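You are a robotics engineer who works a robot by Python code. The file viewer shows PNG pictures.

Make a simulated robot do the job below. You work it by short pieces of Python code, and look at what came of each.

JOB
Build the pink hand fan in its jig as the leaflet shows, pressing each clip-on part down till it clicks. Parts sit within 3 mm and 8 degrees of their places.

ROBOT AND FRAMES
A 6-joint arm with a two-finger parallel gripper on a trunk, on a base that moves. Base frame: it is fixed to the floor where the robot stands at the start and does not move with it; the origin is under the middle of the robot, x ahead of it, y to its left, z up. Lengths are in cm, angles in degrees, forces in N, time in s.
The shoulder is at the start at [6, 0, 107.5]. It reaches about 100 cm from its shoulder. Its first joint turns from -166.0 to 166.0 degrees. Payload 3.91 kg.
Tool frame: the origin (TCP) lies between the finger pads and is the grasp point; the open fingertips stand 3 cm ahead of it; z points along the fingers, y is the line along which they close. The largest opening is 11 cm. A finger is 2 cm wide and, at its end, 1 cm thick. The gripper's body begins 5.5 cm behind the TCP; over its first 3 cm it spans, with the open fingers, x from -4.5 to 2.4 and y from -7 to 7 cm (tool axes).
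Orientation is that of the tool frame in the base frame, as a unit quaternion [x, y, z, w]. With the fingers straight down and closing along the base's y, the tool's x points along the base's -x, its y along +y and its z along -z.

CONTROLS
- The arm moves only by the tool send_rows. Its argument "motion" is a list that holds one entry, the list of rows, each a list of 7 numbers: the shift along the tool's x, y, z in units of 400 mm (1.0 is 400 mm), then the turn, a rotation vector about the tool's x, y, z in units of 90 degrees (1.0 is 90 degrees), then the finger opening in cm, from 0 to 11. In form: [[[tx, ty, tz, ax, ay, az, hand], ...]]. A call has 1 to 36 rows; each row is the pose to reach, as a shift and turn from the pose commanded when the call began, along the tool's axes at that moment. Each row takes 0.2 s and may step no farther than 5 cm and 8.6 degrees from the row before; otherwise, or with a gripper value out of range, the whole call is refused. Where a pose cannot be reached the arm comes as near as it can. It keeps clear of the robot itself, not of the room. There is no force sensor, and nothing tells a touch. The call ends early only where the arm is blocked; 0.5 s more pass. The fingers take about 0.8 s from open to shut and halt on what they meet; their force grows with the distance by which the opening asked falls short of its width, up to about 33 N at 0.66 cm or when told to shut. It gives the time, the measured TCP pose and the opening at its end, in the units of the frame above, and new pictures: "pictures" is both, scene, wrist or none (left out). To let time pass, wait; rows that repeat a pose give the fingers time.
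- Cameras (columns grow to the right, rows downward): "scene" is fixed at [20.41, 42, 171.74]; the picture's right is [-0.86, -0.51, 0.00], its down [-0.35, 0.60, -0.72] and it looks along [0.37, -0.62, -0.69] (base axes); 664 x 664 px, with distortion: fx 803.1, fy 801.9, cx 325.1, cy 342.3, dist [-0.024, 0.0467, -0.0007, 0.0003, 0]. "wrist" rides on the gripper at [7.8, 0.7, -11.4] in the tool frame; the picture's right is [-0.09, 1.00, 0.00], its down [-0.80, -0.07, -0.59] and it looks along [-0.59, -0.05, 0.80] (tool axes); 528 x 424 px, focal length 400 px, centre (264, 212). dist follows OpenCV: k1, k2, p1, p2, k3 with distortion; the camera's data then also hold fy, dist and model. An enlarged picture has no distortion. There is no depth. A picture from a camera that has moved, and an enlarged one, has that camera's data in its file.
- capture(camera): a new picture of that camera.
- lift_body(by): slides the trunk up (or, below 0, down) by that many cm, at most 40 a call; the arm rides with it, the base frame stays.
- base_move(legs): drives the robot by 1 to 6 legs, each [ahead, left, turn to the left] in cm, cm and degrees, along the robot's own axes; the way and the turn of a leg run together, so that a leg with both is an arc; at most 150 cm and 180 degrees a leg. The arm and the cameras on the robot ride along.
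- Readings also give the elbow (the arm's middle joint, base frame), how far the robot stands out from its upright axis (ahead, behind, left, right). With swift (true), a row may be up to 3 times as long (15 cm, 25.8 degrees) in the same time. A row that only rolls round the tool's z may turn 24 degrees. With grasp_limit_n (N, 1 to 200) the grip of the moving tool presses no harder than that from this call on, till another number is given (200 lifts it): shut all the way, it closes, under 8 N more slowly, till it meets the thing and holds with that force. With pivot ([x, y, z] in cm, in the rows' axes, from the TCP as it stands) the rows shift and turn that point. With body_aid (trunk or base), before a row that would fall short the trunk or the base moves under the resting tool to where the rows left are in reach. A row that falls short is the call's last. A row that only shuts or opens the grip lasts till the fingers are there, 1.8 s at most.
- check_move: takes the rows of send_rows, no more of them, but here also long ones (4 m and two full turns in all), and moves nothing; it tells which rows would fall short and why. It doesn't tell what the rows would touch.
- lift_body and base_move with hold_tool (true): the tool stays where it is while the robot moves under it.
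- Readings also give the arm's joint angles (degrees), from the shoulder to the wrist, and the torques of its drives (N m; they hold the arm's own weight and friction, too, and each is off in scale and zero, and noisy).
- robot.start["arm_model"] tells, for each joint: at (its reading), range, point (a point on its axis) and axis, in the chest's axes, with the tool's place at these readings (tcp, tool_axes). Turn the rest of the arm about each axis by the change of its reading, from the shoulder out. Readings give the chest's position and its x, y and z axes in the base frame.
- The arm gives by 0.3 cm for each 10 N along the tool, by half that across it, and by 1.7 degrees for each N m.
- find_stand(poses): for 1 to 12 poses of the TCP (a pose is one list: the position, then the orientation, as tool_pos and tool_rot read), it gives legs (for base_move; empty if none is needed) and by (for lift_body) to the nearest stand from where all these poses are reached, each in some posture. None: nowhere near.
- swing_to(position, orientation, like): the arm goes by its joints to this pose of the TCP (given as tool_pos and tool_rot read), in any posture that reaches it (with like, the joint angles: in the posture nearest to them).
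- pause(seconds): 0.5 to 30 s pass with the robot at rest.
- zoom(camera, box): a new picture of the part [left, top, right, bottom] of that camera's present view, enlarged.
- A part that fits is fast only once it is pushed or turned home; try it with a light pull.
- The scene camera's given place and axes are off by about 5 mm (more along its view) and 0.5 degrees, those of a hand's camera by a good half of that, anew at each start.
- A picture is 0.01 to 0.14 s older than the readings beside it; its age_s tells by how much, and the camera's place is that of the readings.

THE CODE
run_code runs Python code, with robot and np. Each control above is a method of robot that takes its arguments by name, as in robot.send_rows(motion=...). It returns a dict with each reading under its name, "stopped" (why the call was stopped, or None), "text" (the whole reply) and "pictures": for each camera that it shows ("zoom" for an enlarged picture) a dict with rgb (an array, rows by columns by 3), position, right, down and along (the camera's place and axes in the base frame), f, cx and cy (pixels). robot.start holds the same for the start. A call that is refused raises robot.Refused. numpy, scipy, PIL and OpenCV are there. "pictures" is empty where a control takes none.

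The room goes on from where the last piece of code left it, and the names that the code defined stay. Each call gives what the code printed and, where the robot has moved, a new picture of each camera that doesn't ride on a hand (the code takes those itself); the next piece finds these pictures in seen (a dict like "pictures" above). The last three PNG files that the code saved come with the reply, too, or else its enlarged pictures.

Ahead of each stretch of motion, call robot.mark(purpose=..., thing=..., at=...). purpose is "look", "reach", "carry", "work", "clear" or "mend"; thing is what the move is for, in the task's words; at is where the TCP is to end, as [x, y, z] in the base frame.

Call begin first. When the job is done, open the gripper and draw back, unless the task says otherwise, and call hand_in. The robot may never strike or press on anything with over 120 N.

Request:
begin()

```text
The code runs in /workdir/runs/start0.
time_s: 0.0
tool_pos: [37.39, 32.37, 113.9]
tool_rot: [0.0, 1.0, -0.001, -0.001]
opening: 10.97
joint angles: [-54.3, 21.6, 0.0, 84.7, 0.0, 73.8, 54.3]
joint torques: [0.39, -10.57, 0.55, -6.0, -0.72, 0.04, 0.03]
elbow: [12.63, 9.06, 149.58]
trunk travel left (down, up): [-49.0, 5.0]
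robot x, y, heading: [-0.08, 0.12, 0.4]
stands out: [42.2, 28.0, 41.3, 28.0]
chest position: [0.13, 0.15, 107.61]
chest axes: [[1.0, 0.0, -0.0003], [0.0, 1.0, -0.001], [0.0003, 0.001, 1.0]]
at 0 s; pictures: scene
```

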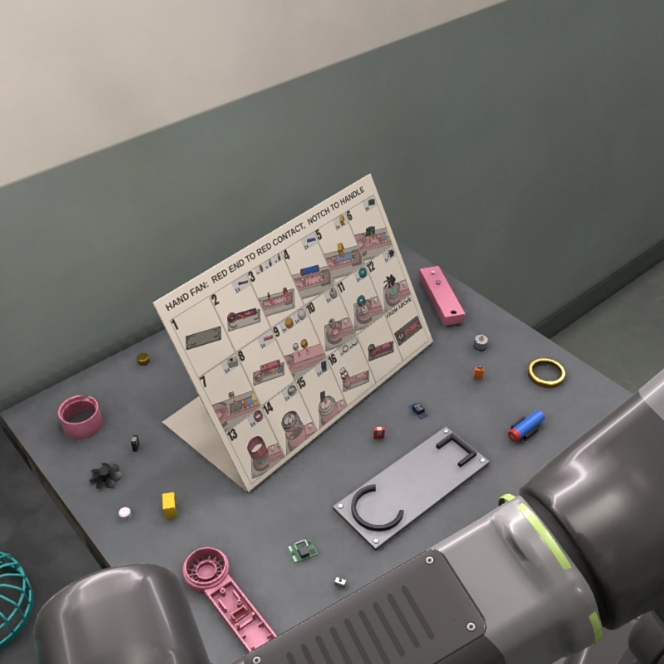

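```python
print(robot.start.keys())
print(robot.start['text'])
print(robot.start['arm_model'])
from PIL import Image
def save(p,name): Image.fromarray(p['rgb']).save(name)
z=robot.zoom(camera='scene',box=[140,160,450,500]); print(z['text']); p=z['pictures']['zoom']; print(p['rgb'].shape,{k:v for k,v in p.items() if k!='rgb'})
save(p,'a.png')
w=robot.capture(camera='wrist'); print(w['text']);save(w['pictures']['wrist'],'w.png')
```

```text
dict_keys(['stopped', 'text', 'time_s', 'tool_pos', 'tool_rot', 'opening', 'joint angles', 'joint torques', 'elbow', 'trunk travel left (down, up)', 'robot x, y, heading', 'stands out', 'chest position', 'chest axes', 'pictures', 'arm_model'])
time_s: 0.0
tool_pos: [37.39, 32.37, 113.9]
tool_rot: [0.0, 1.0, -0.001, -0.001]
opening: 10.97
joint angles: [-54.3, 21.6, 0.0, 84.7, 0.0, 73.8, 54.3]
joint torques: [0.39, -10.57, 0.55, -6.0, -0.72, 0.04, 0.03]
elbow: [12.63, 9.06, 149.58]
trunk travel left (down, up): [-49.0, 5.0]
robot x, y, heading: [-0.08, 0.12, 0.4]
stands out: [42.2, 28.0, 41.3, 28.0]
chest position: [0.13, 0.15, 107.61]
chest axes: [[1.0, 0.0, -0.0003], [0.0, 1.0, -0.001], [0.0003, 0.001, 1.0]]
{'at': [-54.26, 21.57, 0.0, 84.67, 0.0, 73.76, 54.26], 'range': [[-164.0, 164.0], [-84.0, 118.0], [0.0, 0.0], [2.0, 152.0], [-164.0, 164.0], [-115.0, 115.0], [-172.0, 172.0]], 'point': [[5.97, -0.09, -17.99], [5.96, -0.11, 0.01], [8.73, 3.73, 12.02], [12.47, 8.9, 41.85], [18.11, 16.76, 33.84], [37.13, 32.04, 27.02], [37.13, 32.04, 20.02]], 'axis': [[0.0003, 0.001, -1.0], [-0.8117, 0.5841, 0.0003], [0.0, 0.0, 0.0], [-0.8117, 0.5841, 0.0003], [0.5609, 0.7796, -0.2786], [-0.8117, 0.5841, 0.0003], [0.0004, 0.001, -1.0]], 'slides': [False, False, False, False, False, False, False], 'tcp': [37.14, 32.06, 6.52], 'tool_axes': [[-1.0, 0.0001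, -0.0004], [0.0001, 1.0, 0.001], [0.0004, 0.001, -1.0]]}
1.95 times; it has an f, cx and cy of its own
(664, 664, 3) {'position': array([ 20.41,  42.  , 171.74]), 'right': array([-0.8614, -0.5079,  0.    ]), 'down': array([-0.3527,  0.5982, -0.7196]), 'along': array([ 0.3654, -0.6198, -0.6944]), 'f': 1563.0, 'cx': 390.7, 'cy': 355.7, 'age_s': 0.051}
taken
at 0 s; pictures: a.png, w.png
```

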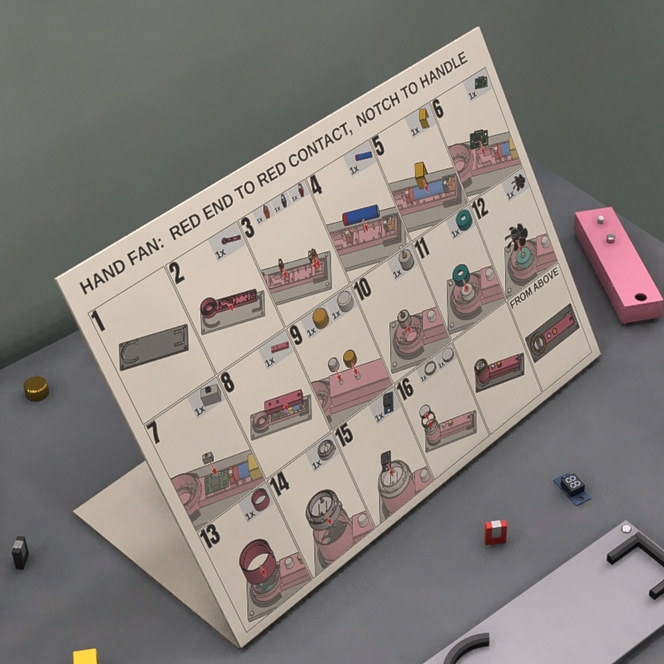

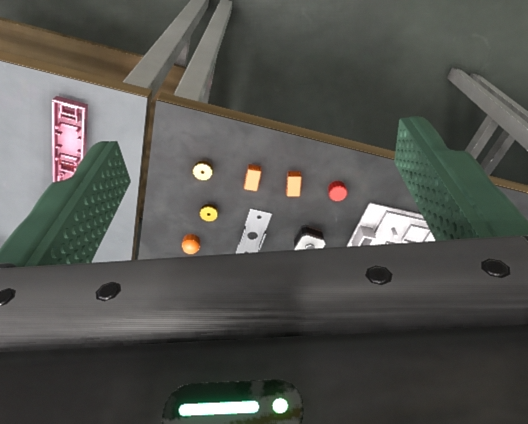

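```python
import cv2
def zoom(box,name=None,cam='scene'):
    p=robot.zoom(camera=cam,box=[int(b) for b in box])['pictures']['zoom']
    if name: save(p,name)
    return p
# build rectified leaflet from several 6x zooms
S0=robot.start['pictures']['scene']
def ray(p,u,v):
    x=(u-p['cx'])/p['f']; y=(v-p['cy'])/p.get('fy',p['f'])
    if 'dist' in p and p['dist'] is not None:
        K=np.array([[p['f'],0,p['cx']],[0,p.get('fy',p['f']),p['cy']],[0,0,1]])
        x,y=cv2.undistortPoints(np.array([[[u,v]]],float),K,np.array(p['dist'],float))[0,0]
    d=np.array(p['along'])+x*np.array(p['right'])+y*np.array(p['down'])
    return np.array(p['position'],float),d/np.linalg.norm(d)
def proj(p,X):
    X=np.atleast_2d(X)-np.array(p['position'])
    z=X@np.array(p['along']); x=X@np.array(p['right'])/z; y=X@np.array(p['down'])/z
    if 'dist' in p and p['dist'] is not None:
        k1,k2,p1,p2,k3=p['dist']; r2=x*x+y*y; g=1+k1*r2+k2*r2*r2+k3*r2**3
        x,y=x*g+2*p1*x*y+p2*(r2+2*x*x), y*g+p1*(r2+2*y*y)+2*p2*x*y
    return np.c_[p['cx']+p['f']*x,p['cy']+p.get('fy',p['f'])*y]
def hit(p,u,v,z):
    o,d=ray(p,u,v); return o+d*(z-o[2])/d[2]
print({k:v for k,v in S0.items() if k!='rgb'})
zoom([160,270,270,380],'a.png');zoom([240,225,350,335],'b.png');zoom([305,185,415,295],'c.png')
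```

```text
{'position': array([ 20.41,  42.  , 171.74]), 'right': array([-0.8614, -0.5079,  0.    ]), 'down': array([-0.3527,  0.5982, -0.7196]), 'along': array([ 0.3654, -0.6198, -0.6944]), 'f': 803.1, 'cx': 325.1, 'cy': 342.3, 'fy': 801.9, 'dist': array([-0.024 ,  0.0467, -0.0007,  0.0003,  0.    ]), 'model': 'radial', 'age_s': 0.051}
at 0 s; pictures: a.png, b.png, c.png
```

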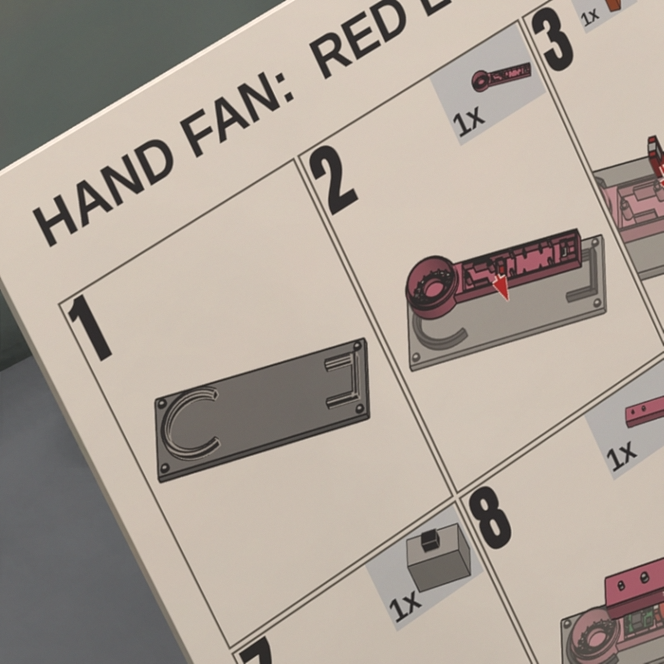

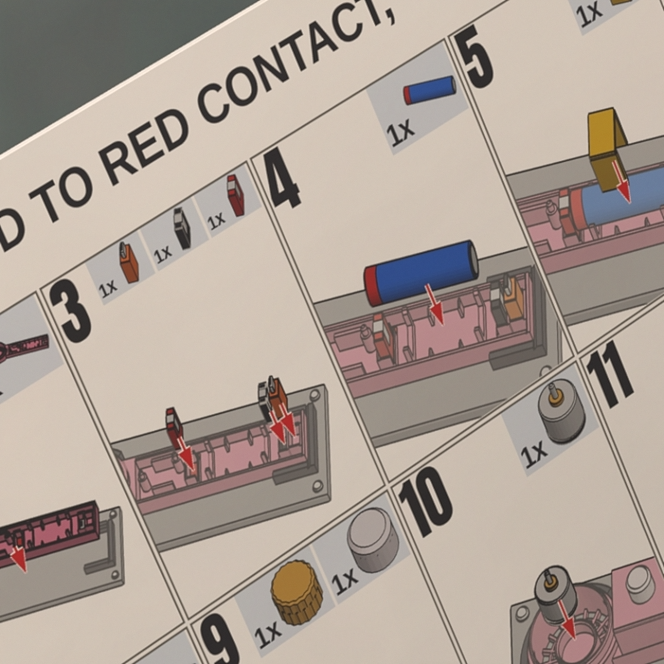

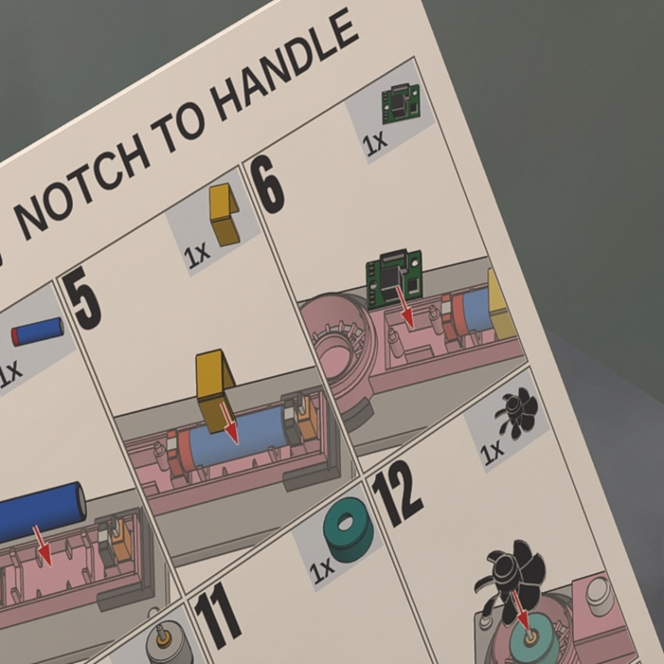

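```python
corn=np.array([[153.3,302],[372,174],[433,343],[250,491]])
def nrm(p,u,v):
    o,d=ray(p,u,v); return np.array([d@p['right'],d@p['down']])/(d@p['along'])
cn=np.array([nrm(S0,*c) for c in corn],np.float32)
W,H=3000,2000
Hm=cv2.getPerspectiveTransform(np.float32([[0,0],[W,0],[W,H],[0,H]]),cn)
gx,gy=np.meshgrid(np.arange(W),np.arange(H))
g=np.stack([gx,gy,np.ones_like(gx)],-1)@Hm.T; g=g[...,:2]/g[...,2:]
leaf=np.zeros((H,W,3),np.uint8); best=np.full((H,W),1e9)
for x0 in range(145,430,80):
  for y0 in range(165,490,80):
    p=zoom([x0,y0,x0+100,y0+100])
    u=(p['cx']+p['f']*g[...,0]).astype(np.float32); v=(p['cy']+p['f']*g[...,1]).astype(np.float32)
    d=np.maximum(abs(u-332),abs(v-332)); m=(d<330)&(d<best)
    if m.any():
        im=cv2.remap(p['rgb'],u,v,cv2.INTER_CUBIC); leaf[m]=im[m]; best[m]=d[m]
Image.fromarray(leaf).save('/workdir/leaf.png')
Image.fromarray(leaf[150:800,0:1550]).save('a.png')
Image.fromarray(leaf[150:800,1450:3000]).save('b.png')
Image.fromarray(leaf[750:1400,0:1550]).save('c.png')
Image.fromarray(leaf[750:1400,1450:3000]).save('/workdir/d.png')
Image.fromarray(leaf[1350:2000,0:1550]).save('/workdir/e.png')
Image.fromarray(leaf[1350:2000,1450:3000]).save('/workdir/f.png')
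```

```text
at 0 s; pictures: d.png, e.png, f.png
```

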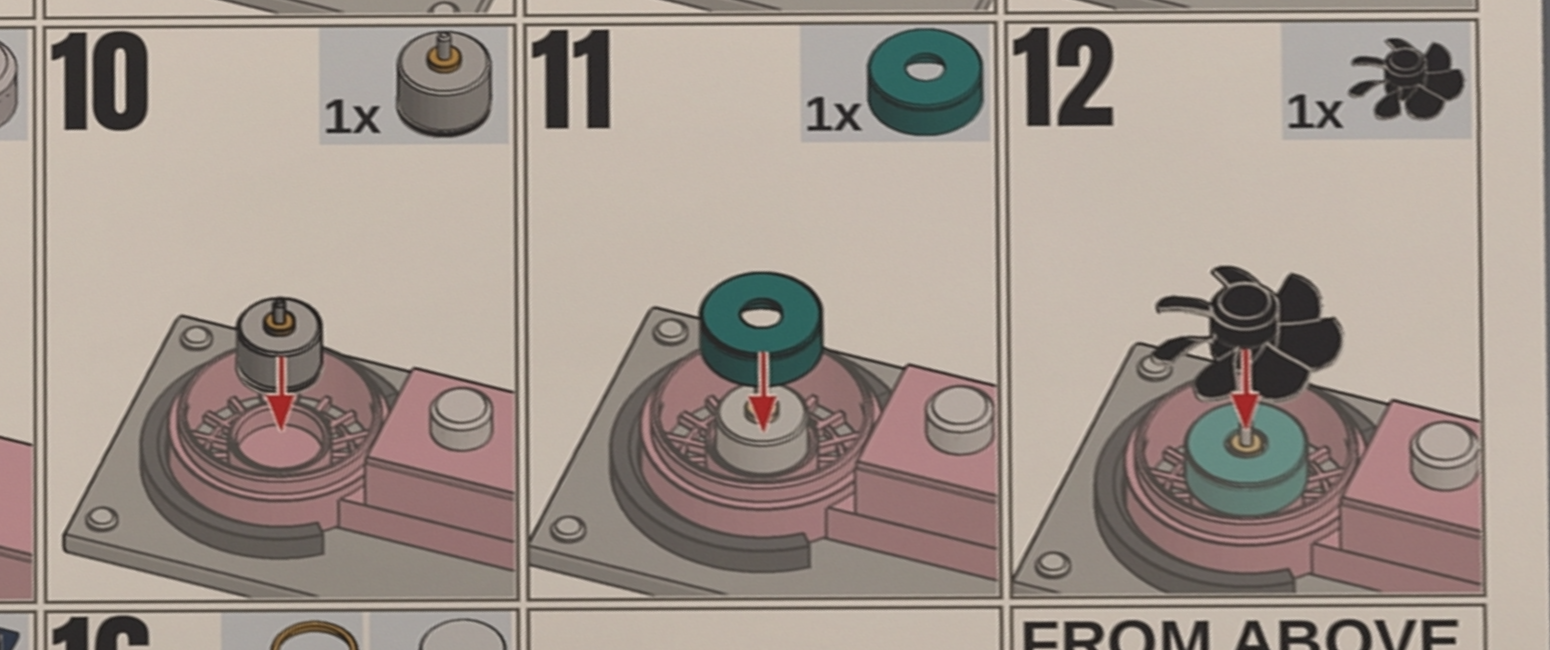

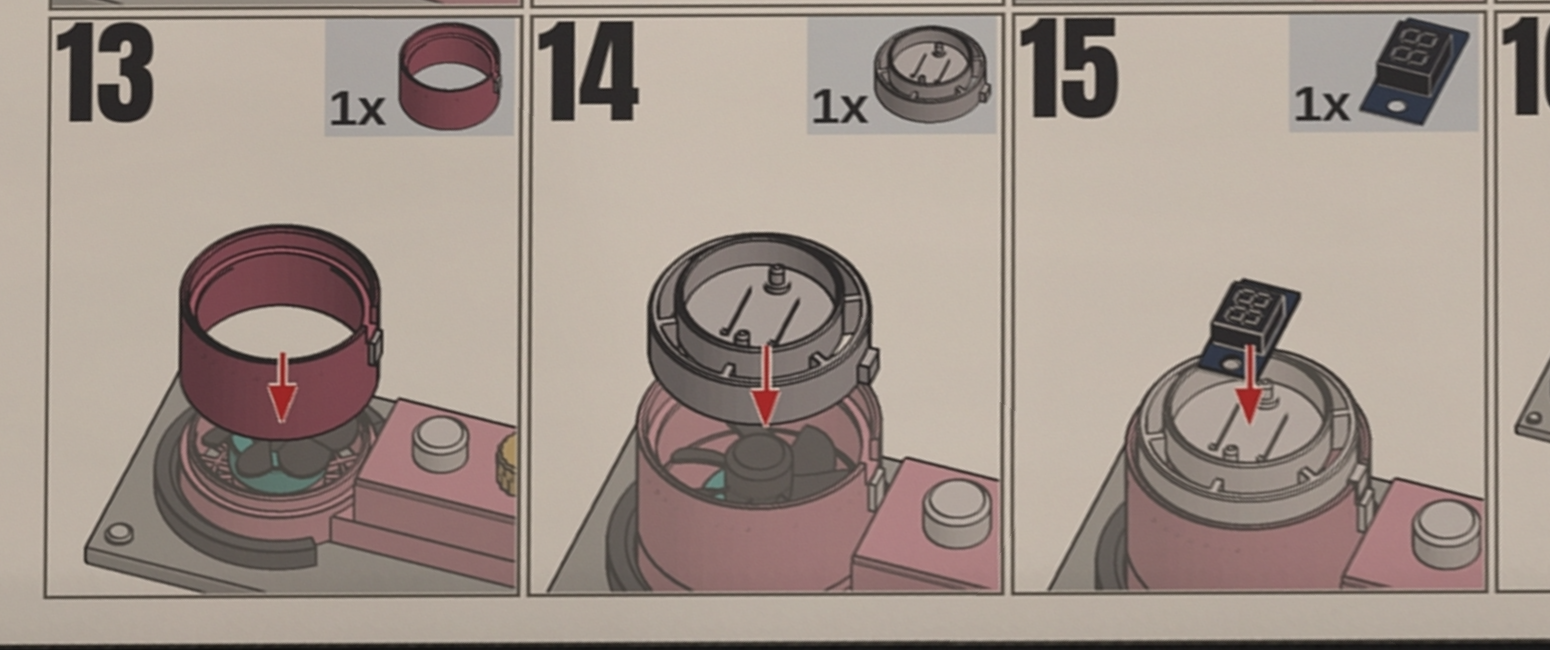

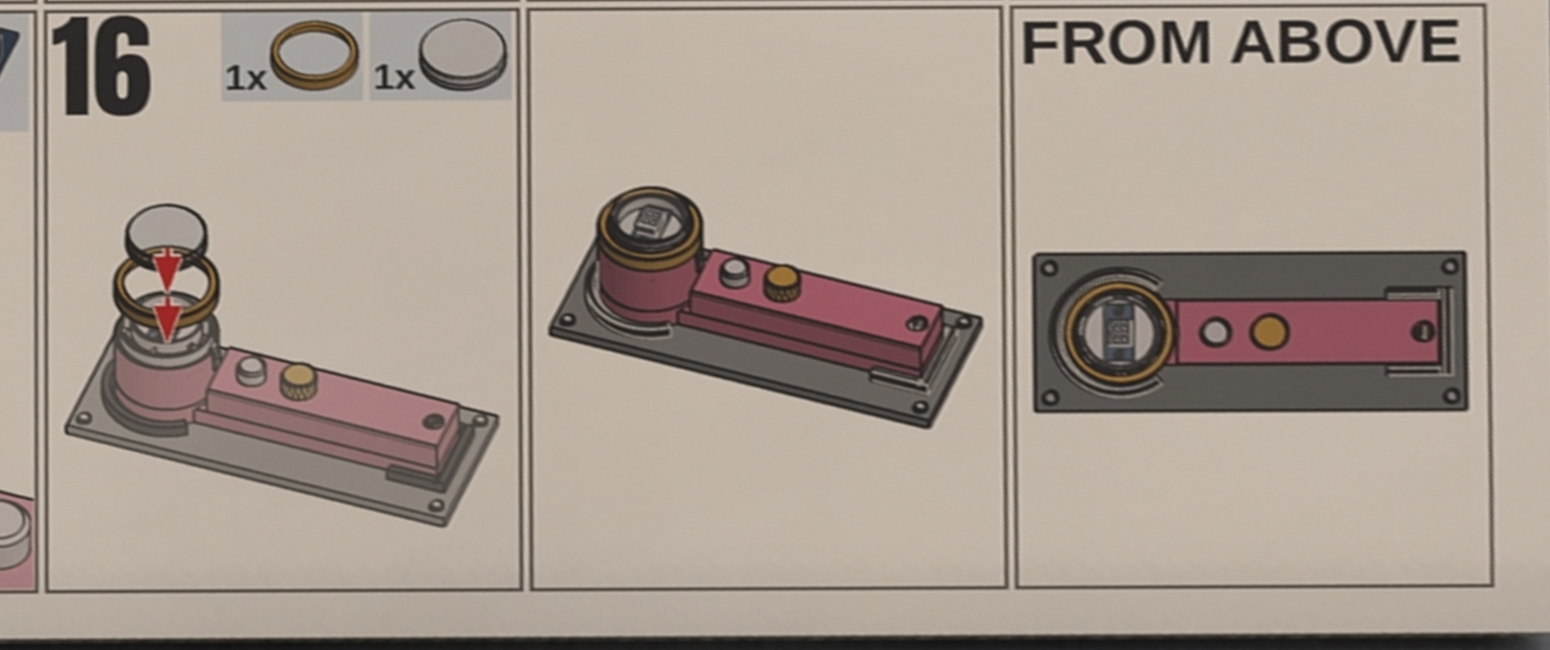

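View /workdir/runs/start0/a.png

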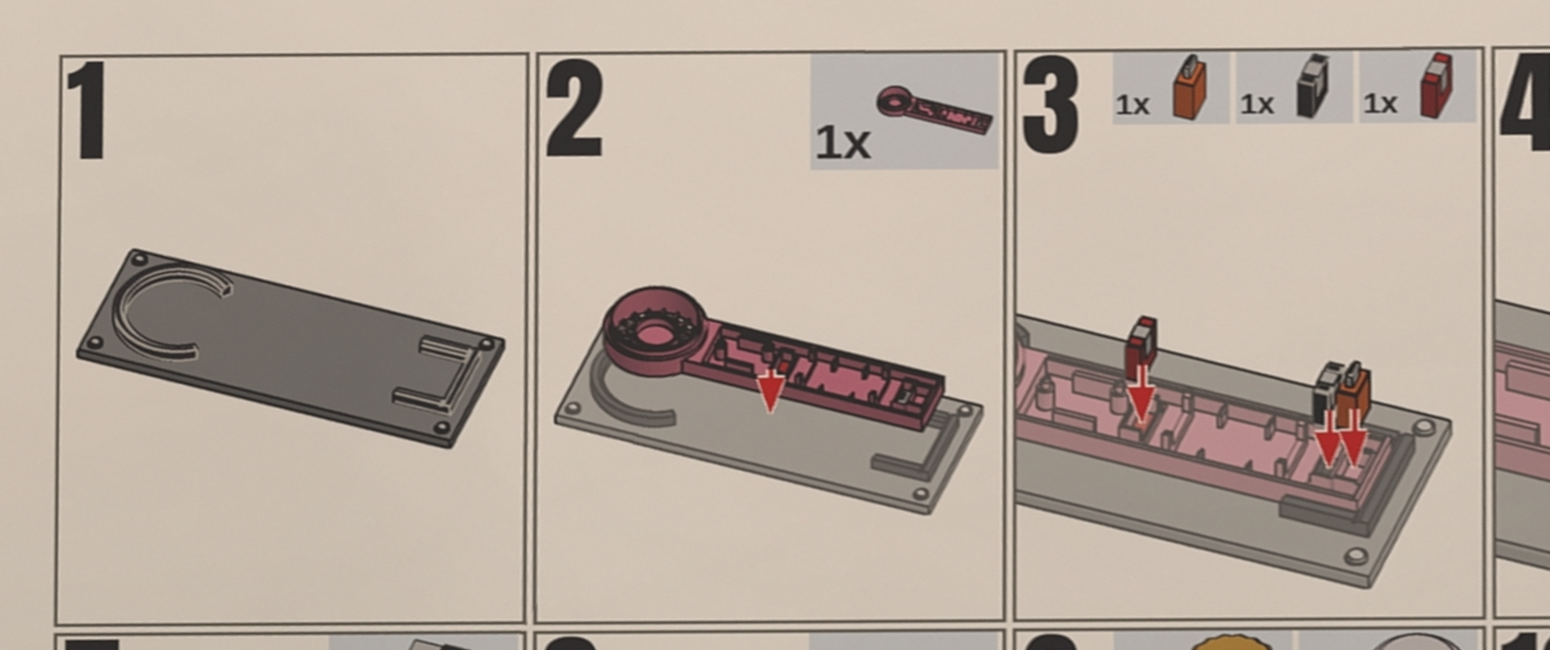

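View /workdir/runs/start0/b.png

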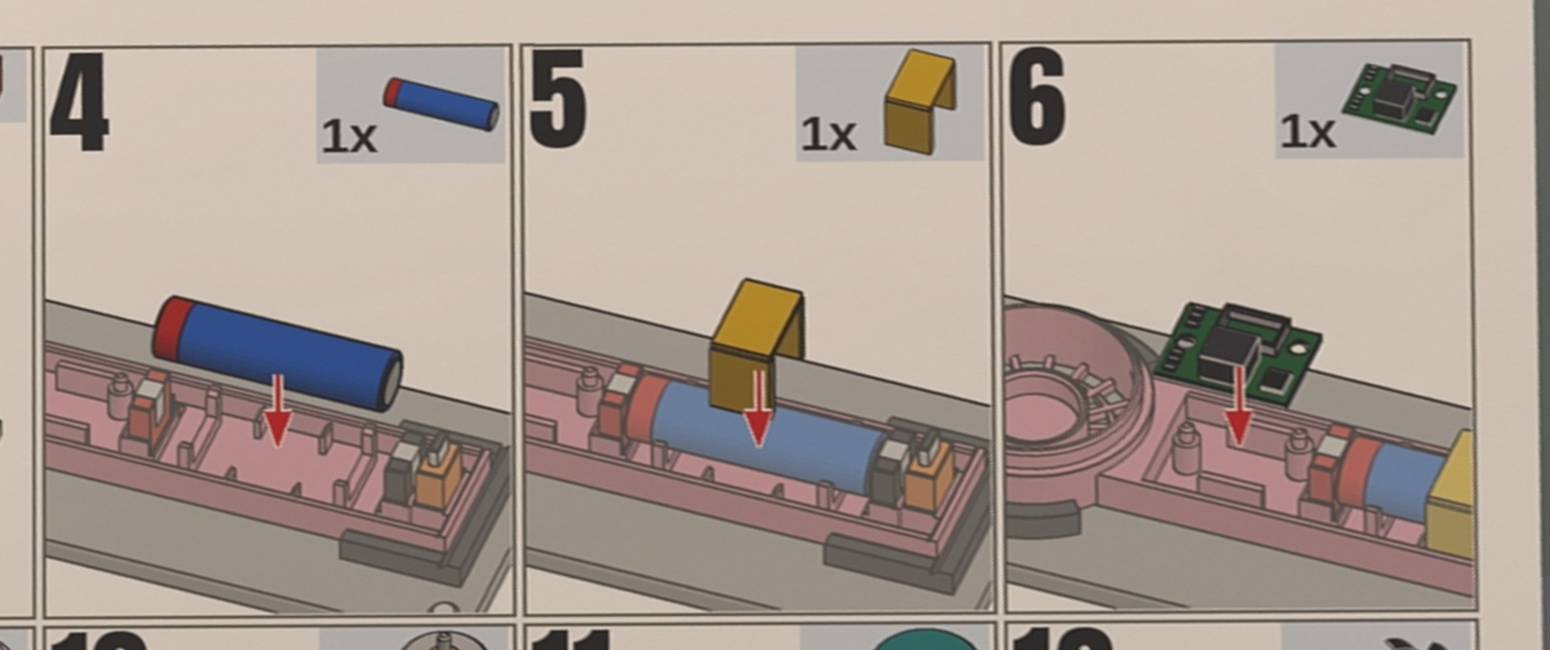

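View /workdir/runs/start0/c.png

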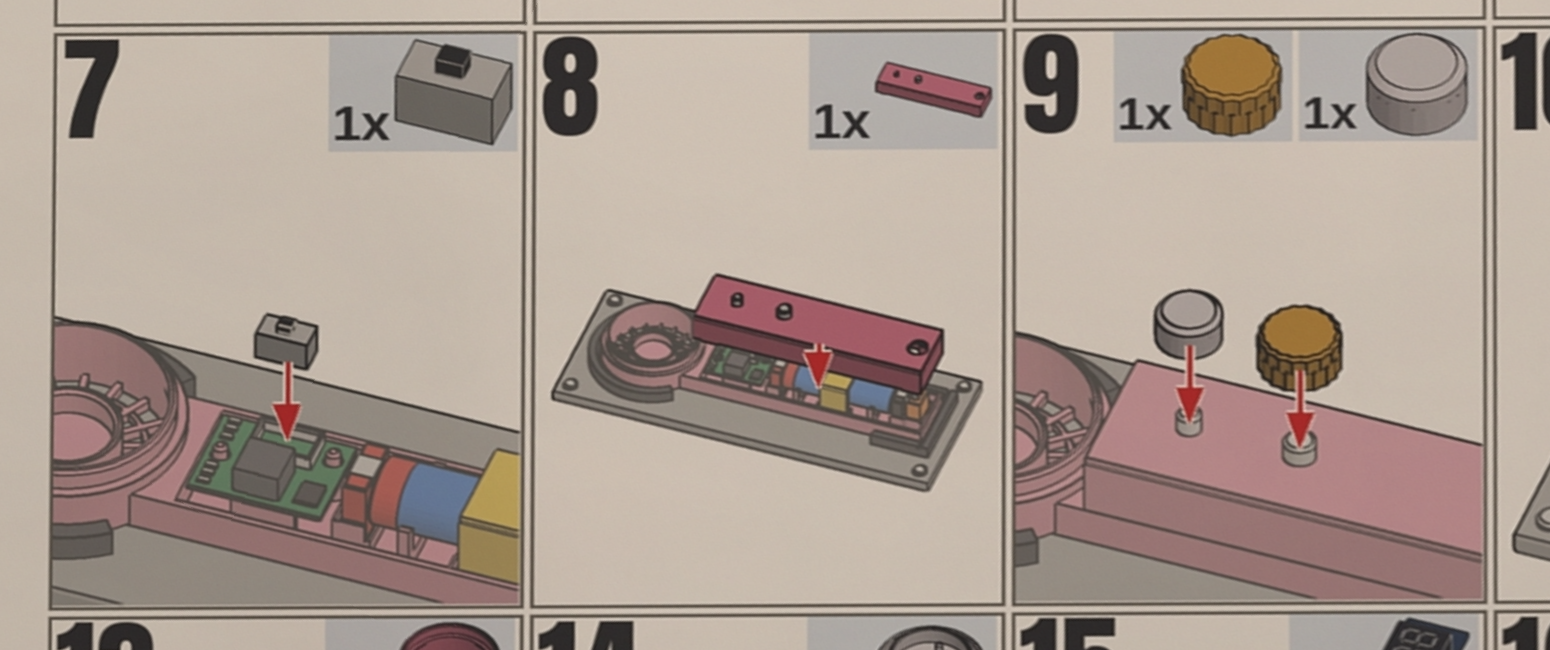

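```python
zoom([0,330,240,570],'a.png');zoom([150,440,374,664],'b.png');zoom([340,250,640,550],'c.png')
```

```text
at 0 s; pictures: a.png, b.png, c.png
```

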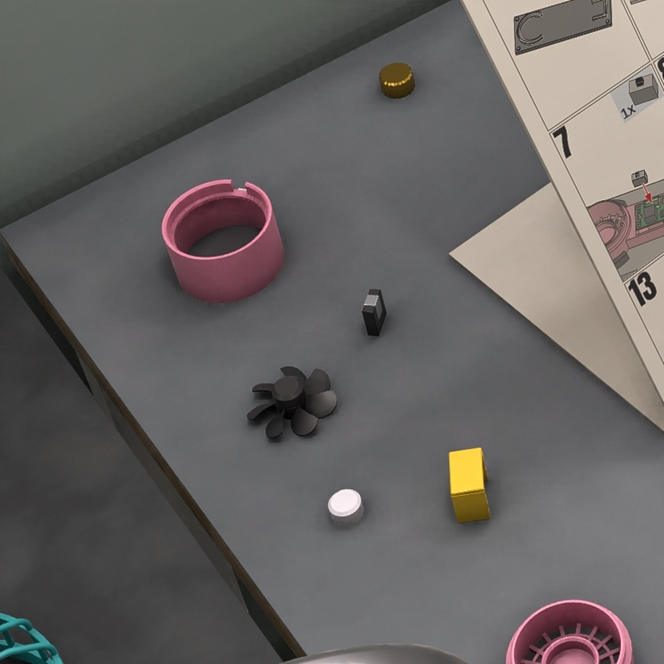

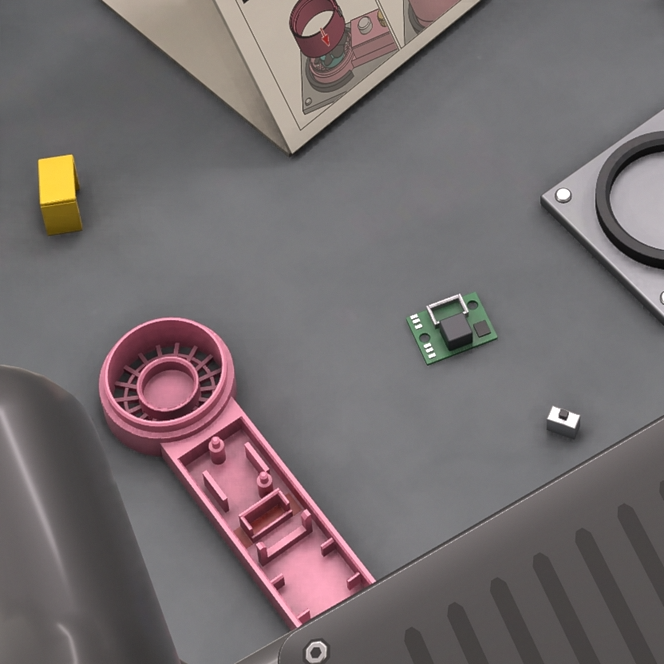

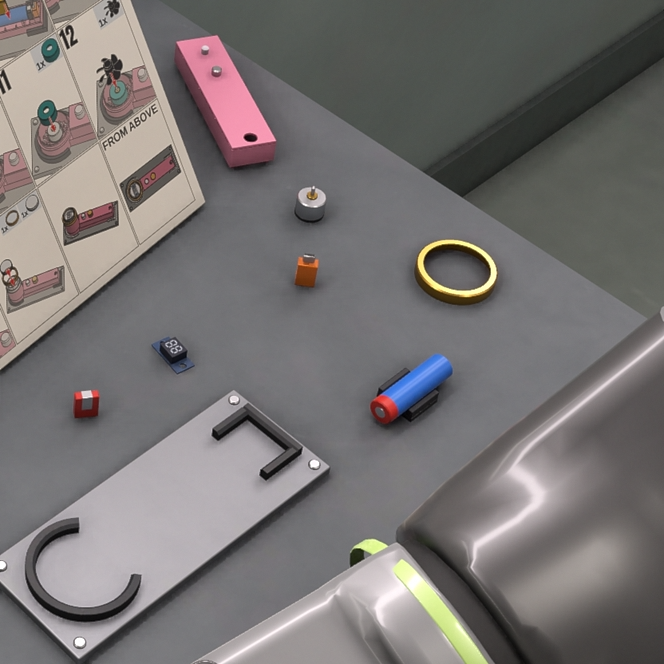

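```python
W0=w['pictures']['wrist'];print({k:v for k,v in W0.items() if k!='rgb'})
zw=zoom([0,60,160,220],'a.png','wrist');print({k:v for k,v in zw.items() if k!='rgb'})
zs=zoom([175,540,290,655],'b.png')
for z in (75,80,85):
  print(z,[np.round(hit(S0,u,v,z)[:2],1).tolist() for u,v in [(335,507),(376,548),(489,461),(446,428),(205,570),(0,412),(250,491),(433,343),(163,422),(635,395)]])
```

```text
{'position': array([ 29.26,  33.1 , 125.28]), 'right': array([ 0.0873,  0.9962, -0.0025]), 'down': array([ 0.8012, -0.0686,  0.5944]), 'along': array([ 0.5919, -0.0538, -0.8042]), 'f': 400.5, 'cx': 264.0, 'cy': 212.0, 'age_s': 0.042}
{'position': array([ 29.26,  33.1 , 125.28]), 'right': array([ 0.0873,  0.9962, -0.0025]), 'down': array([ 0.8012, -0.0686,  0.5944]), 'along': array([ 0.5919, -0.0538, -0.8042]), 'f': 1061.2, 'cx': 699.6, 'cy': 402.8, 'age_s': 0.042}
75 [[52.8, -15.8], [44.6, -12.8], [37.0, -34.7], [45.2, -37.3], [62.8, 1.8], [107.9, -4.2], [64.9, -11.9], [55.1, -53.7], [84.1, -15.8], [21.6, -59.3]]
80 [[51.1, -12.8], [43.4, -10.0], [36.1, -30.7], [43.9, -33.2], [60.6, 3.9], [103.3, -1.8], [62.6, -9.1], [53.3, -48.7], [80.8, -12.8], [21.5, -54.1]]
85 [[49.5, -9.8], [42.1, -7.2], [35.3, -26.7], [42.7, -29.1], [58.4, 6.0], [98.8, 0.6], [60.3, -6.3], [51.5, -43.8], [77.5, -9.8], [21.5, -48.8]]
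at 0 s; pictures: a.png, b.png
```

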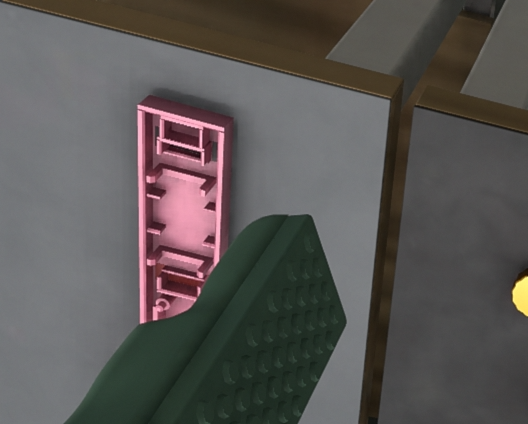

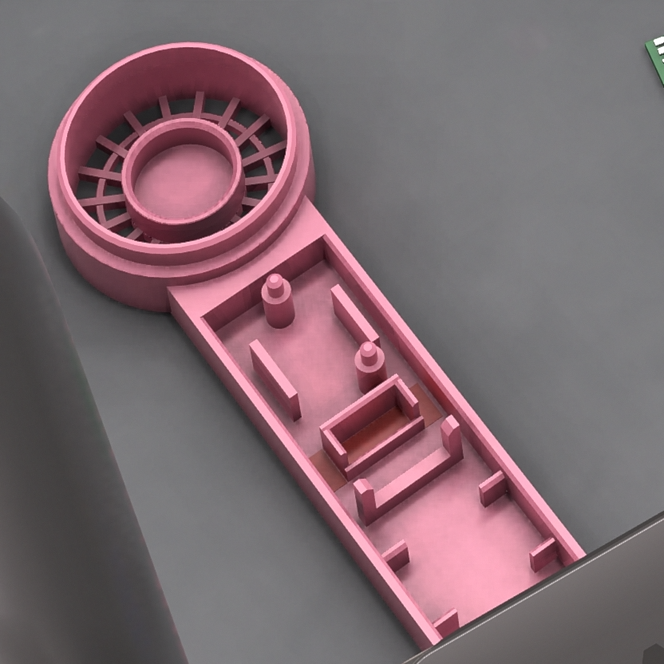

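```python
def tri(*obs):
    A=np.zeros((3,3));b=np.zeros(3);rs=[]
    for p,u,v in obs:
        o,d=ray(p,u,v);M=np.eye(3)-np.outer(d,d);A+=M;b+=M@o;rs.append((o,M))
    X=np.linalg.solve(A,b)
    return np.round(X,2),[round(float(np.linalg.norm(M@(X-o))),2) for o,M in rs]
print(tri((zw,163,305),(zs,369,347)))
print(tri((zw,151,262),(zs,450,420)))
print(tri((zw,165,228),(zs,531,556)))
zoom([30,90,110,190],'a.png','wrist')
zoom([440,440,664,664],'b.png')
```

```text
(array([53.15,  5.98, 82.7 ]), [0.44, 0.44])
(array([50.45,  6.86, 83.61]), [0.43, 0.43])
(array([46.71, 10.11, 87.31]), [0.09, 0.09])
at 0 s; pictures: a.png, b.png
```

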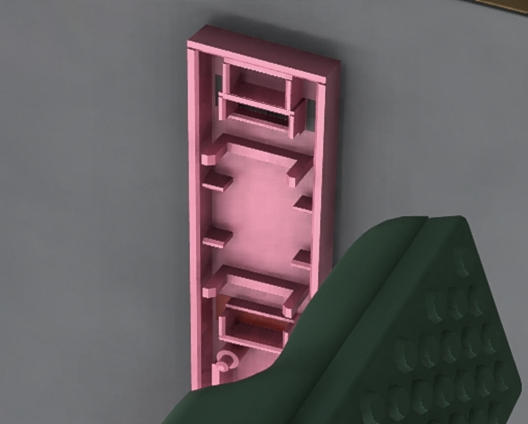

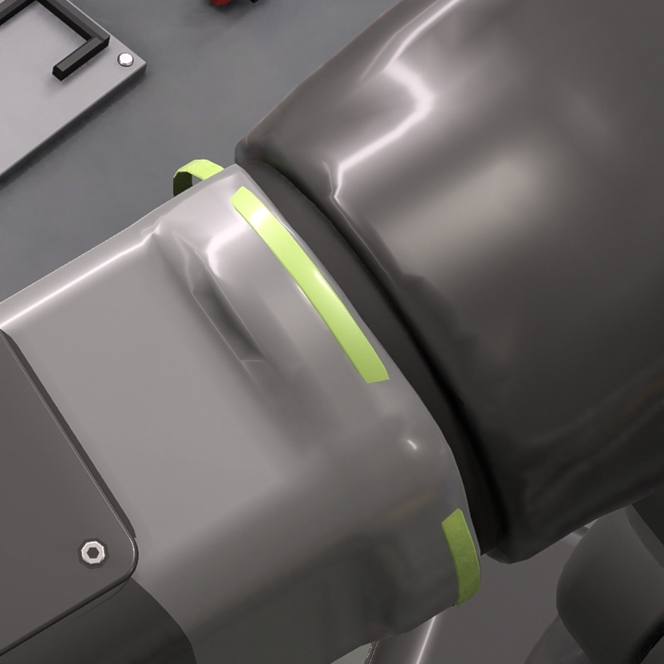

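```python
from PIL import ImageDraw
P0={'red':(379,432),'black':(135,442),'orange':(479,372),'batt':(526,425),'strap':(169,505),'pcb':(303,550),'switch':(340,581),'knob':(143,358),'button':(125,513),'motor':(480,341),'imp':(105,475),'duct':(80,415),'disp':(418,409),'ring':(546,372)}
def tiles(ims,n,name,sz=400):
    r=(len(ims)+n-1)//n; out=Image.new('RGB',(n*sz,r*sz))
    for i,im in enumerate(ims):
        a=Image.fromarray(im); out.paste(a.resize((sz,int(sz*a.height/a.width)),Image.LANCZOS),((i%n)*sz,(i//n)*sz))
    out.save(name)
Z0={}
for k,(u,v) in P0.items():
    h=28 if k in('batt','imp','duct','ring') else 18
    Z0[k]=zoom([u-h,v-h,u+h,v+h]); print(k,np.round(hit(S0,u,v,82.3),1),Z0[k]['f'])
ks=list(P0)
tiles([Z0[k]['rgb'] for k in ks[:8]],4,'a.png');tiles([Z0[k]['rgb'] for k in ks[8:]],3,'b.png')
Z0['jig']=zoom([325,405,495,575]);Z0['cover']=zoom([400,255,480,335]);Z0['shell']=zs
tiles([Z0['jig']['rgb'],Z0['cover']['rgb']],2,'c.png',664)
```

```text
red [ 51.4 -25.7  82.3] 12330.0
black [80.4 -6.5 82.3] 12330.0
orange [ 43.6 -44.2  82.3] 12330.0
batt [ 33.6 -37.7  82.3] 9484.6
strap [69.5 -0.5 82.3] 12330.0
pcb [50.6 -3.7 82.3] 12330.0
switch [44.4 -2.3 82.3] 12330.0
knob [ 90.4 -20.2  82.3] 12330.0
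button [73.7  3.5 82.3] 12330.0
motor [ 46.2 -50.7  82.3] 12330.0
imp [80.1  0.1 82.3] 9456.6
duct [90.7 -6.3 82.3] 9456.6
disp [ 48.4 -32.6  82.3] 12330.0
ring [ 34.7 -49.5  82.3] 9484.6
at 0 s; pictures: a.png, b.png, c.png
```

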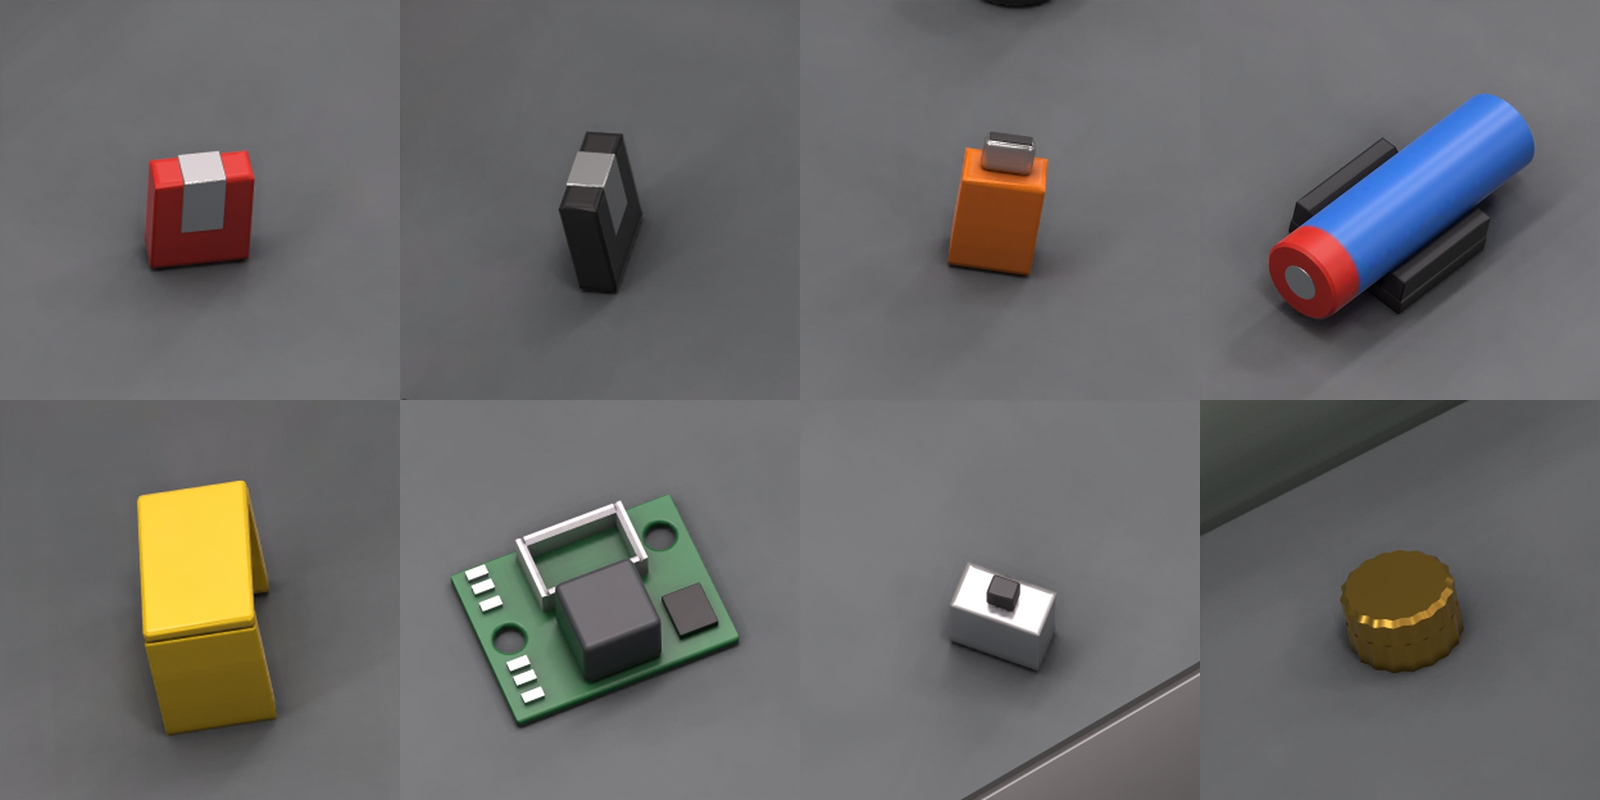

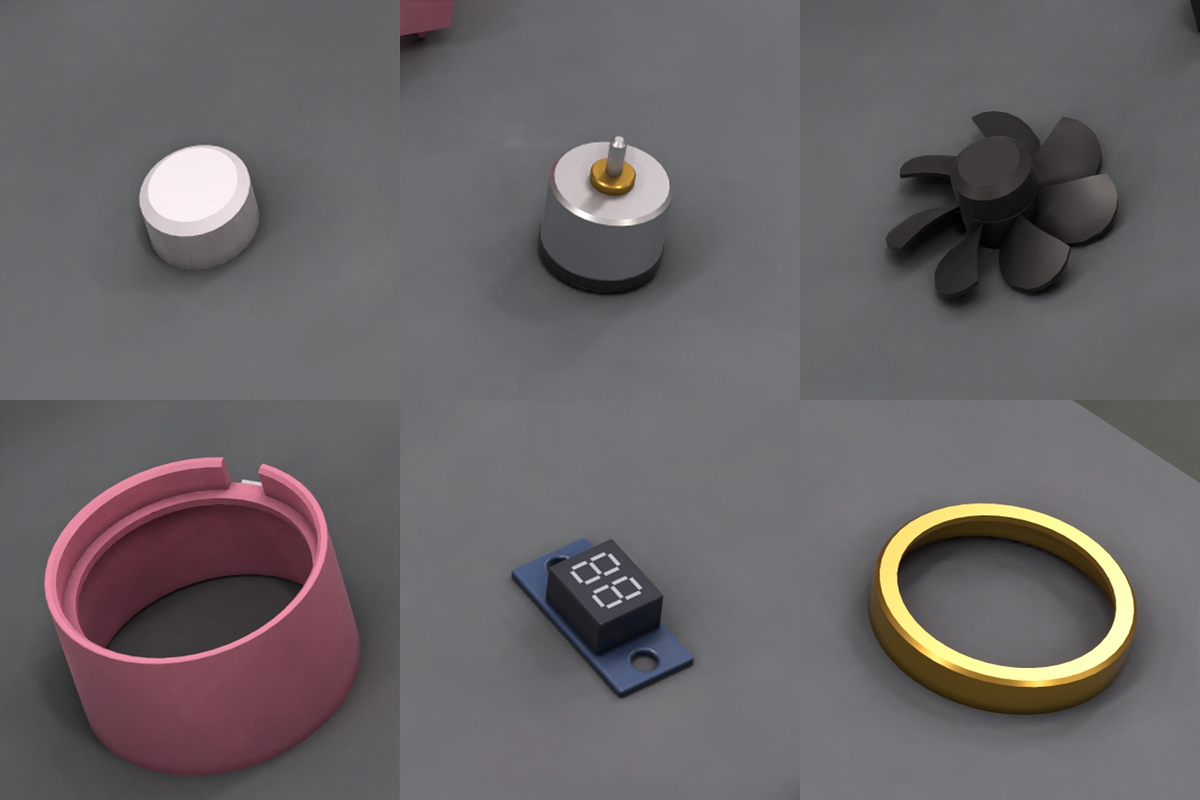

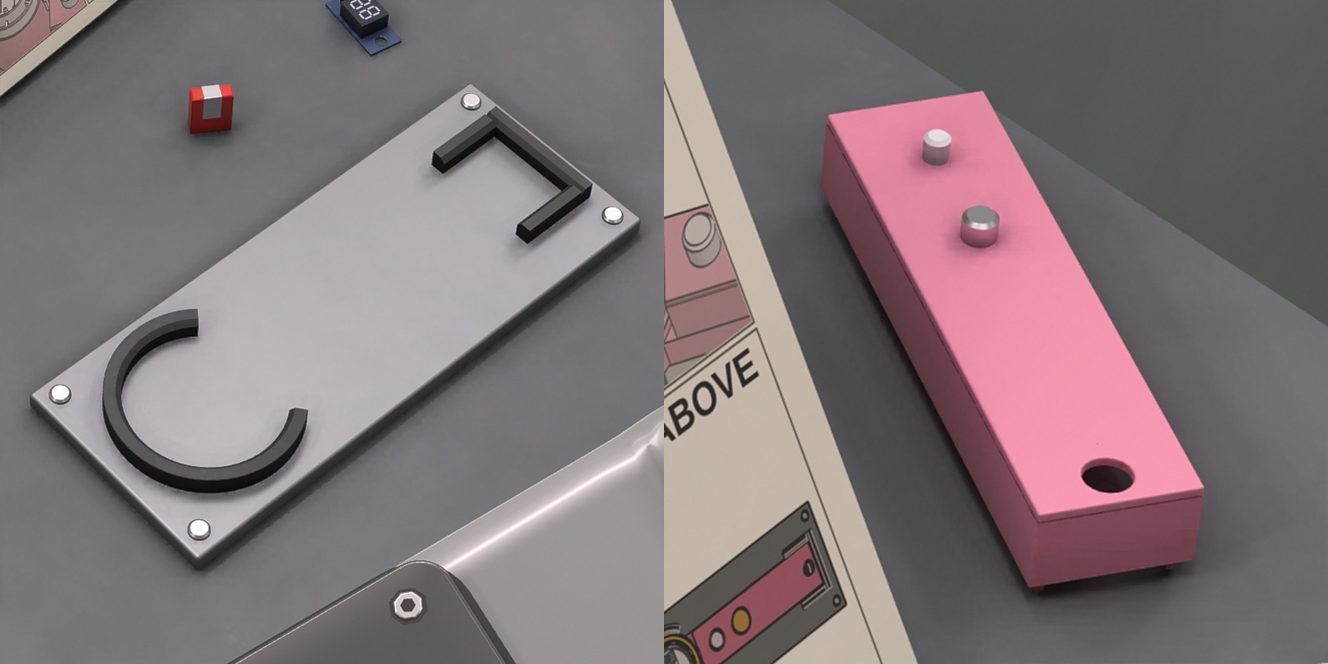

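```python
from scipy.spatial.transform import Rotation as Rot, Slerp
from scipy.optimize import least_squares
ZT=81.5
R0=np.diag([-1.,1,-1])
def Ry(psi,tilt=0): return Rot.from_euler('z',psi,degrees=True).as_matrix()@Rot.from_euler('y',-tilt,degrees=True).as_matrix()@R0
def quat(R): return Rot.from_matrix(R).as_quat().tolist()
bl=hit(S0,250,491,ZT);br=hit(S0,433,343,ZT);e=(br-bl)/np.linalg.norm(br-bl)
o,d=ray(S0,153.3,302);tl=o+d*((bl-o)@e)/(d@e)
o,d=ray(S0,372,174);tr=o+d*((br-o)@e)/(d@e)
print('leaflet',bl,br,tl,tr,hit(S0,163,422,ZT))
print('table',hit(S0,0,412,ZT),hit(S0,100,562,ZT),hit(S0,143,341,ZT),hit(S0,635,395,ZT),hit(S0,415,250,ZT))
print('front',hit(W0,0,62,ZT),hit(W0,148,97,ZT),hit(W0,135,260,ZT))
print('cover',[np.round(hit(Z0['cover'],u,v,ZT+2),1) for u,v in[(163,116),(319,92),(538,490),(373,518)]])
poses={'duct':([91,-6,88],0),'knob':([90.5,-20,85],0),'black':([80.5,-6.5,85.5],0),'cover':([55,-60,85],-100),'ring':([34.7,-49.5,85],-50),'jig':([43,-20,86],70),'near':([30,-15,85],0)}
for k,(p,y) in poses.items(): print(k,robot.find_stand(poses=[p+quat(Ry(y))])['text'])
print(robot.find_stand(poses=[p+quat(Ry(y)) for p,y in poses.values()])['text'])
```

```text
leaflet [61.88498174 -8.25710397 81.5       ] [ 52.78041092 -47.26514454  81.5       ] [ 76.77688175 -11.73290938 106.37637218] [ 66.87765772 -50.55547598 106.86444997] [ 79.8286766  -11.90300467  81.5       ]
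table [101.97564658  -1.0565783   81.5       ] [72.05769062 10.39522411 81.5       ] [ 93.50405446 -23.79122985  81.5       ] [ 21.49903524 -52.48345752  81.5       ] [ 66.08664106 -68.01028969  81.5       ]
front [39.26487521  3.85657466 81.5       ] [44.38542685 18.60005847 81.5       ] [68.71370228 10.20439674 81.5       ]
cover [array([ 62. , -61.1,  83.5]), array([ 59.5, -63.5,  83.5]), array([ 50.5, -54.2,  83.5]), array([ 52.9, -51.8,  83.5])]
duct legs: [[30.0, -15.0, 0.0]]
by: -20.0
knob legs: [[30.0, -15.0, 0.0]]
by: -20.0
black legs: [[15.0, 0.0, 0.0]]
by: 0.0
cover legs: [[7.5, -15.0, 0.0]]
by: 0.0
ring legs: []
by: 0.0
jig legs: []
by: 0.0
near legs: []
by: 0.0
legs: [[15.0, 7.5, 0.0], [0.0, 0.0, -15.0]]
by: -10.0
at 0 s; pictures: scene
```

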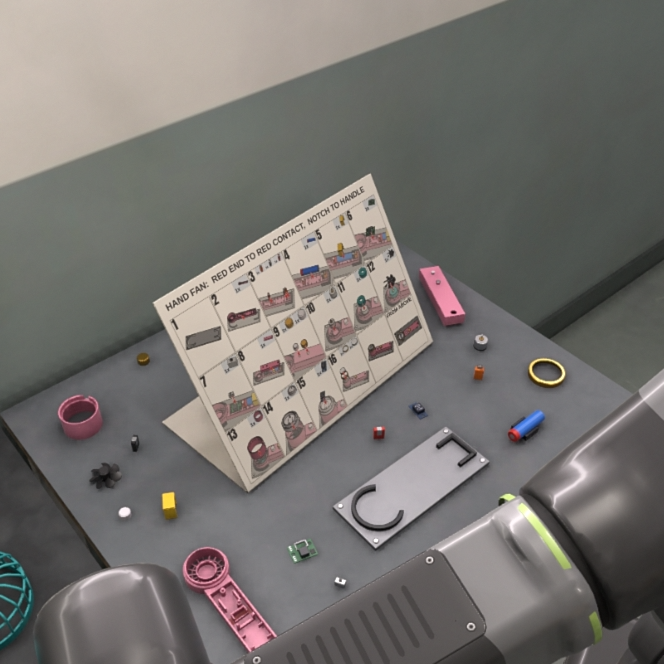

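```python
class St: pass
C=St(); C.p=np.array(robot.start['tool_pos'],float); C.R=Rot.from_quat(robot.start['tool_rot']).as_matrix(); C.o=11.; C.last=robot.start; C.log=[]
def yaw_of(R): return np.degrees(np.arctan2(-R[0,1],R[1,1]))
def plan(wps,acc=1.6):
    """wps: list of dict(p,R or yaw,o,v (cm/row),r blend). returns list of (p,R,o)"""
    P=[C.p.copy()];Rs=[C.R];O=[C.o];V=[];B=[0]
    for q in wps:
        P.append(np.array(q.get('p',P[-1]),float))
        Rs.append(q['R'] if 'R' in q else (Ry(q['yaw']) if 'yaw' in q else Rs[-1]))
        O.append(q.get('o',O[-1]));V.append(q.get('v',4.5));B.append(q.get('r',3))
    n=len(wps);sl=Slerp(np.arange(n+1),Rot.from_matrix(Rs));P=np.array(P)
    L=np.linalg.norm(np.diff(P,axis=0),axis=1)
    s=np.linspace(0,n,n*300+1);X=np.stack([np.interp(s,np.arange(n+1),P[:,k]) for k in range(3)],1)
    for i in range(1,n):
        if min(L[i-1],L[i])<1e-6 or B[i]<=0: continue
        a=min(B[i]/L[i-1],.48);b=min(B[i]/L[i],.48);A=P[i]+(P[i-1]-P[i])*a;D=P[i]+(P[i+1]-P[i])*b
        m=(s>=i-a)&(s<=i+b);t=np.where(s[m]<i,.5*(s[m]-i+a)/a,.5+.5*(s[m]-i)/b)[:,None]
        X[m]=(1-t)**2*A+2*t*(1-t)*P[i]+t*t*D
    RR=sl(s);dl=np.linalg.norm(np.diff(X,axis=0),axis=1);da=np.degrees((RR[:-1].inv()*RR[1:]).magnitude())
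    ds=np.maximum(np.maximum(dl,da*4.5/8.0),1e-6);vm=np.array(V)[np.minimum(s[:-1].astype(int),n-1)].astype(float)
    v=np.r_[0.15,vm];v[-1]=0.1
    for i in range(1,len(v)): v[i]=min(v[i],np.sqrt(v[i-1]**2+2*acc*ds[i-1]))
    for i in range(len(v)-2,-1,-1): v[i]=min(v[i],np.sqrt(v[i+1]**2+2*acc*ds[i]))
    T=np.r_[0,np.cumsum(2*ds/(v[1:]+v[:-1]))];N=max(1,int(np.ceil(T[-1])))
    sk=np.interp(np.arange(1,N+1)*T[-1]/N,T,s)
    return [(np.array([np.interp(x,s,X[:,k]) for k in range(3)]),sl([min(x,n)]).as_matrix()[0],float(np.interp(x,np.arange(n+1),O))) for x in sk]
def torows(seq): return [list(C.R.T@(p-C.p)/40)+list(Rot.from_matrix(C.R.T@R).as_rotvec(degrees=True)/90)+[o] for p,R,o in seq]
def status(r):
    R=Rot.from_quat(r['tool_rot']).as_matrix();dp=np.array(r['tool_pos'])-C.p
    print('t',r['time_s'],'pos',r['tool_pos'],'err',np.round(dp,2),'yaw %.2f'%yaw_of(R),'roterr',np.round(Rot.from_matrix(R@C.R.T).as_rotvec(degrees=True),2),'open',r['opening'],'stop',r['stopped'],'\n  j',r['joint angles'],'tq',r['joint torques'],'trunk',r['chest position'])
def send(seq,quiet=False,**kw):
    while seq:
        part,seq=seq[:36],seq[36:]
        r=robot.send_rows(motion=[[[float(x) for x in row] for row in torows(part)]],**kw)
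        C.p,C.R,C.o=part[-1];C.last=r;C.log.append(r['text'])
        if r['stopped']:
            print('STOPPED',r['text']);C.p=np.array(r['tool_pos'],float);C.R=Rot.from_quat(r['tool_rot']).as_matrix();break
    if not quiet: status(r)
    return r
def go(*wps,**kw): return send(plan(list(wps)),**kw)
def chk(*wps):
    seq=plan(list(wps));k=int(np.ceil(len(seq)/36));seq=seq[::-1][::k][::-1]
    print(robot.check_move(motion=[[[float(x) for x in row] for row in torows(seq)]])['text'])
def grip(o,**kw): return send([(C.p,C.R,o)],**kw)
PIC={}
def tag(p,cam):
    p['cam']=cam;p['tp']=np.array(C.last['tool_pos'],float);p['tR']=Rot.from_quat(C.last['tool_rot']).as_matrix();p['open']=C.last['opening'];return p
def cap(name,cam='wrist'):
    PIC[name]=tag(robot.capture(camera=cam)['pictures'][cam],cam);return PIC[name]
def zm(name,box,cam='wrist'):
    PIC[name]=tag(zoom(box,None,cam),cam);return PIC[name]
tag(W0,'wrist');tag(zw,'wrist');tag(S0,'scene');[tag(p,'scene') for p in Z0.values()]
print('wall',hit(S0,560,322,0),hit(S0,660,262,0))
robot.mark(purpose='reach',thing='rear shell',at=[48,6.5,101])
r=go(dict(p=[48,6.5,101],yaw=-10,o=6))
print(r['text'])
save(cap('w1'),'a.png')
```

```text
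wall [  51.39756799 -157.04249229    0.        ] [  31.64679225 -204.20469386    0.        ]
t 3.0 pos [47.85, 6.28, 100.85] err [-0.15 -0.22 -0.15] yaw -10.21 roterr [ 0.22 -0.13 -0.21] open 6.01 stop None 
  j [-17.5, 28.8, 0.0, 99.2, 0.3, 51.6, 27.4] tq [0.15, -10.94, 0.45, -4.47, -0.68, 0.01, 0.08] trunk [0.21, -0.09, 107.64]
time_s: 3.0
tool_pos: [47.85, 6.28, 100.85]
tool_rot: [0.089, 0.996, 0.002, 0.001]
opening: 6.01
joint angles: [-17.5, 28.8, 0.0, 99.2, 0.3, 51.6, 27.4]
joint torques: [0.15, -10.94, 0.45, -4.47, -0.68, 0.01, 0.08]
elbow: [21.68, 5.16, 147.48]
joints allow a turn about the tool's z of: [140.0, -200.0]
trunk travel left (down, up): [-49.0, 5.0]
robot x, y, heading: [-0.08, 0.12, 0.4]
stands out: [52.5, 28.0, 28.0, 28.0]
chest position: [0.21, -0.09, 107.64]
chest axes: [[1.0, 0.0, -0.0008], [0.0, 1.0, -0.0003], [0.0008, 0.0003, 1.0]]
at 3 s; pictures: scene, a.png
```

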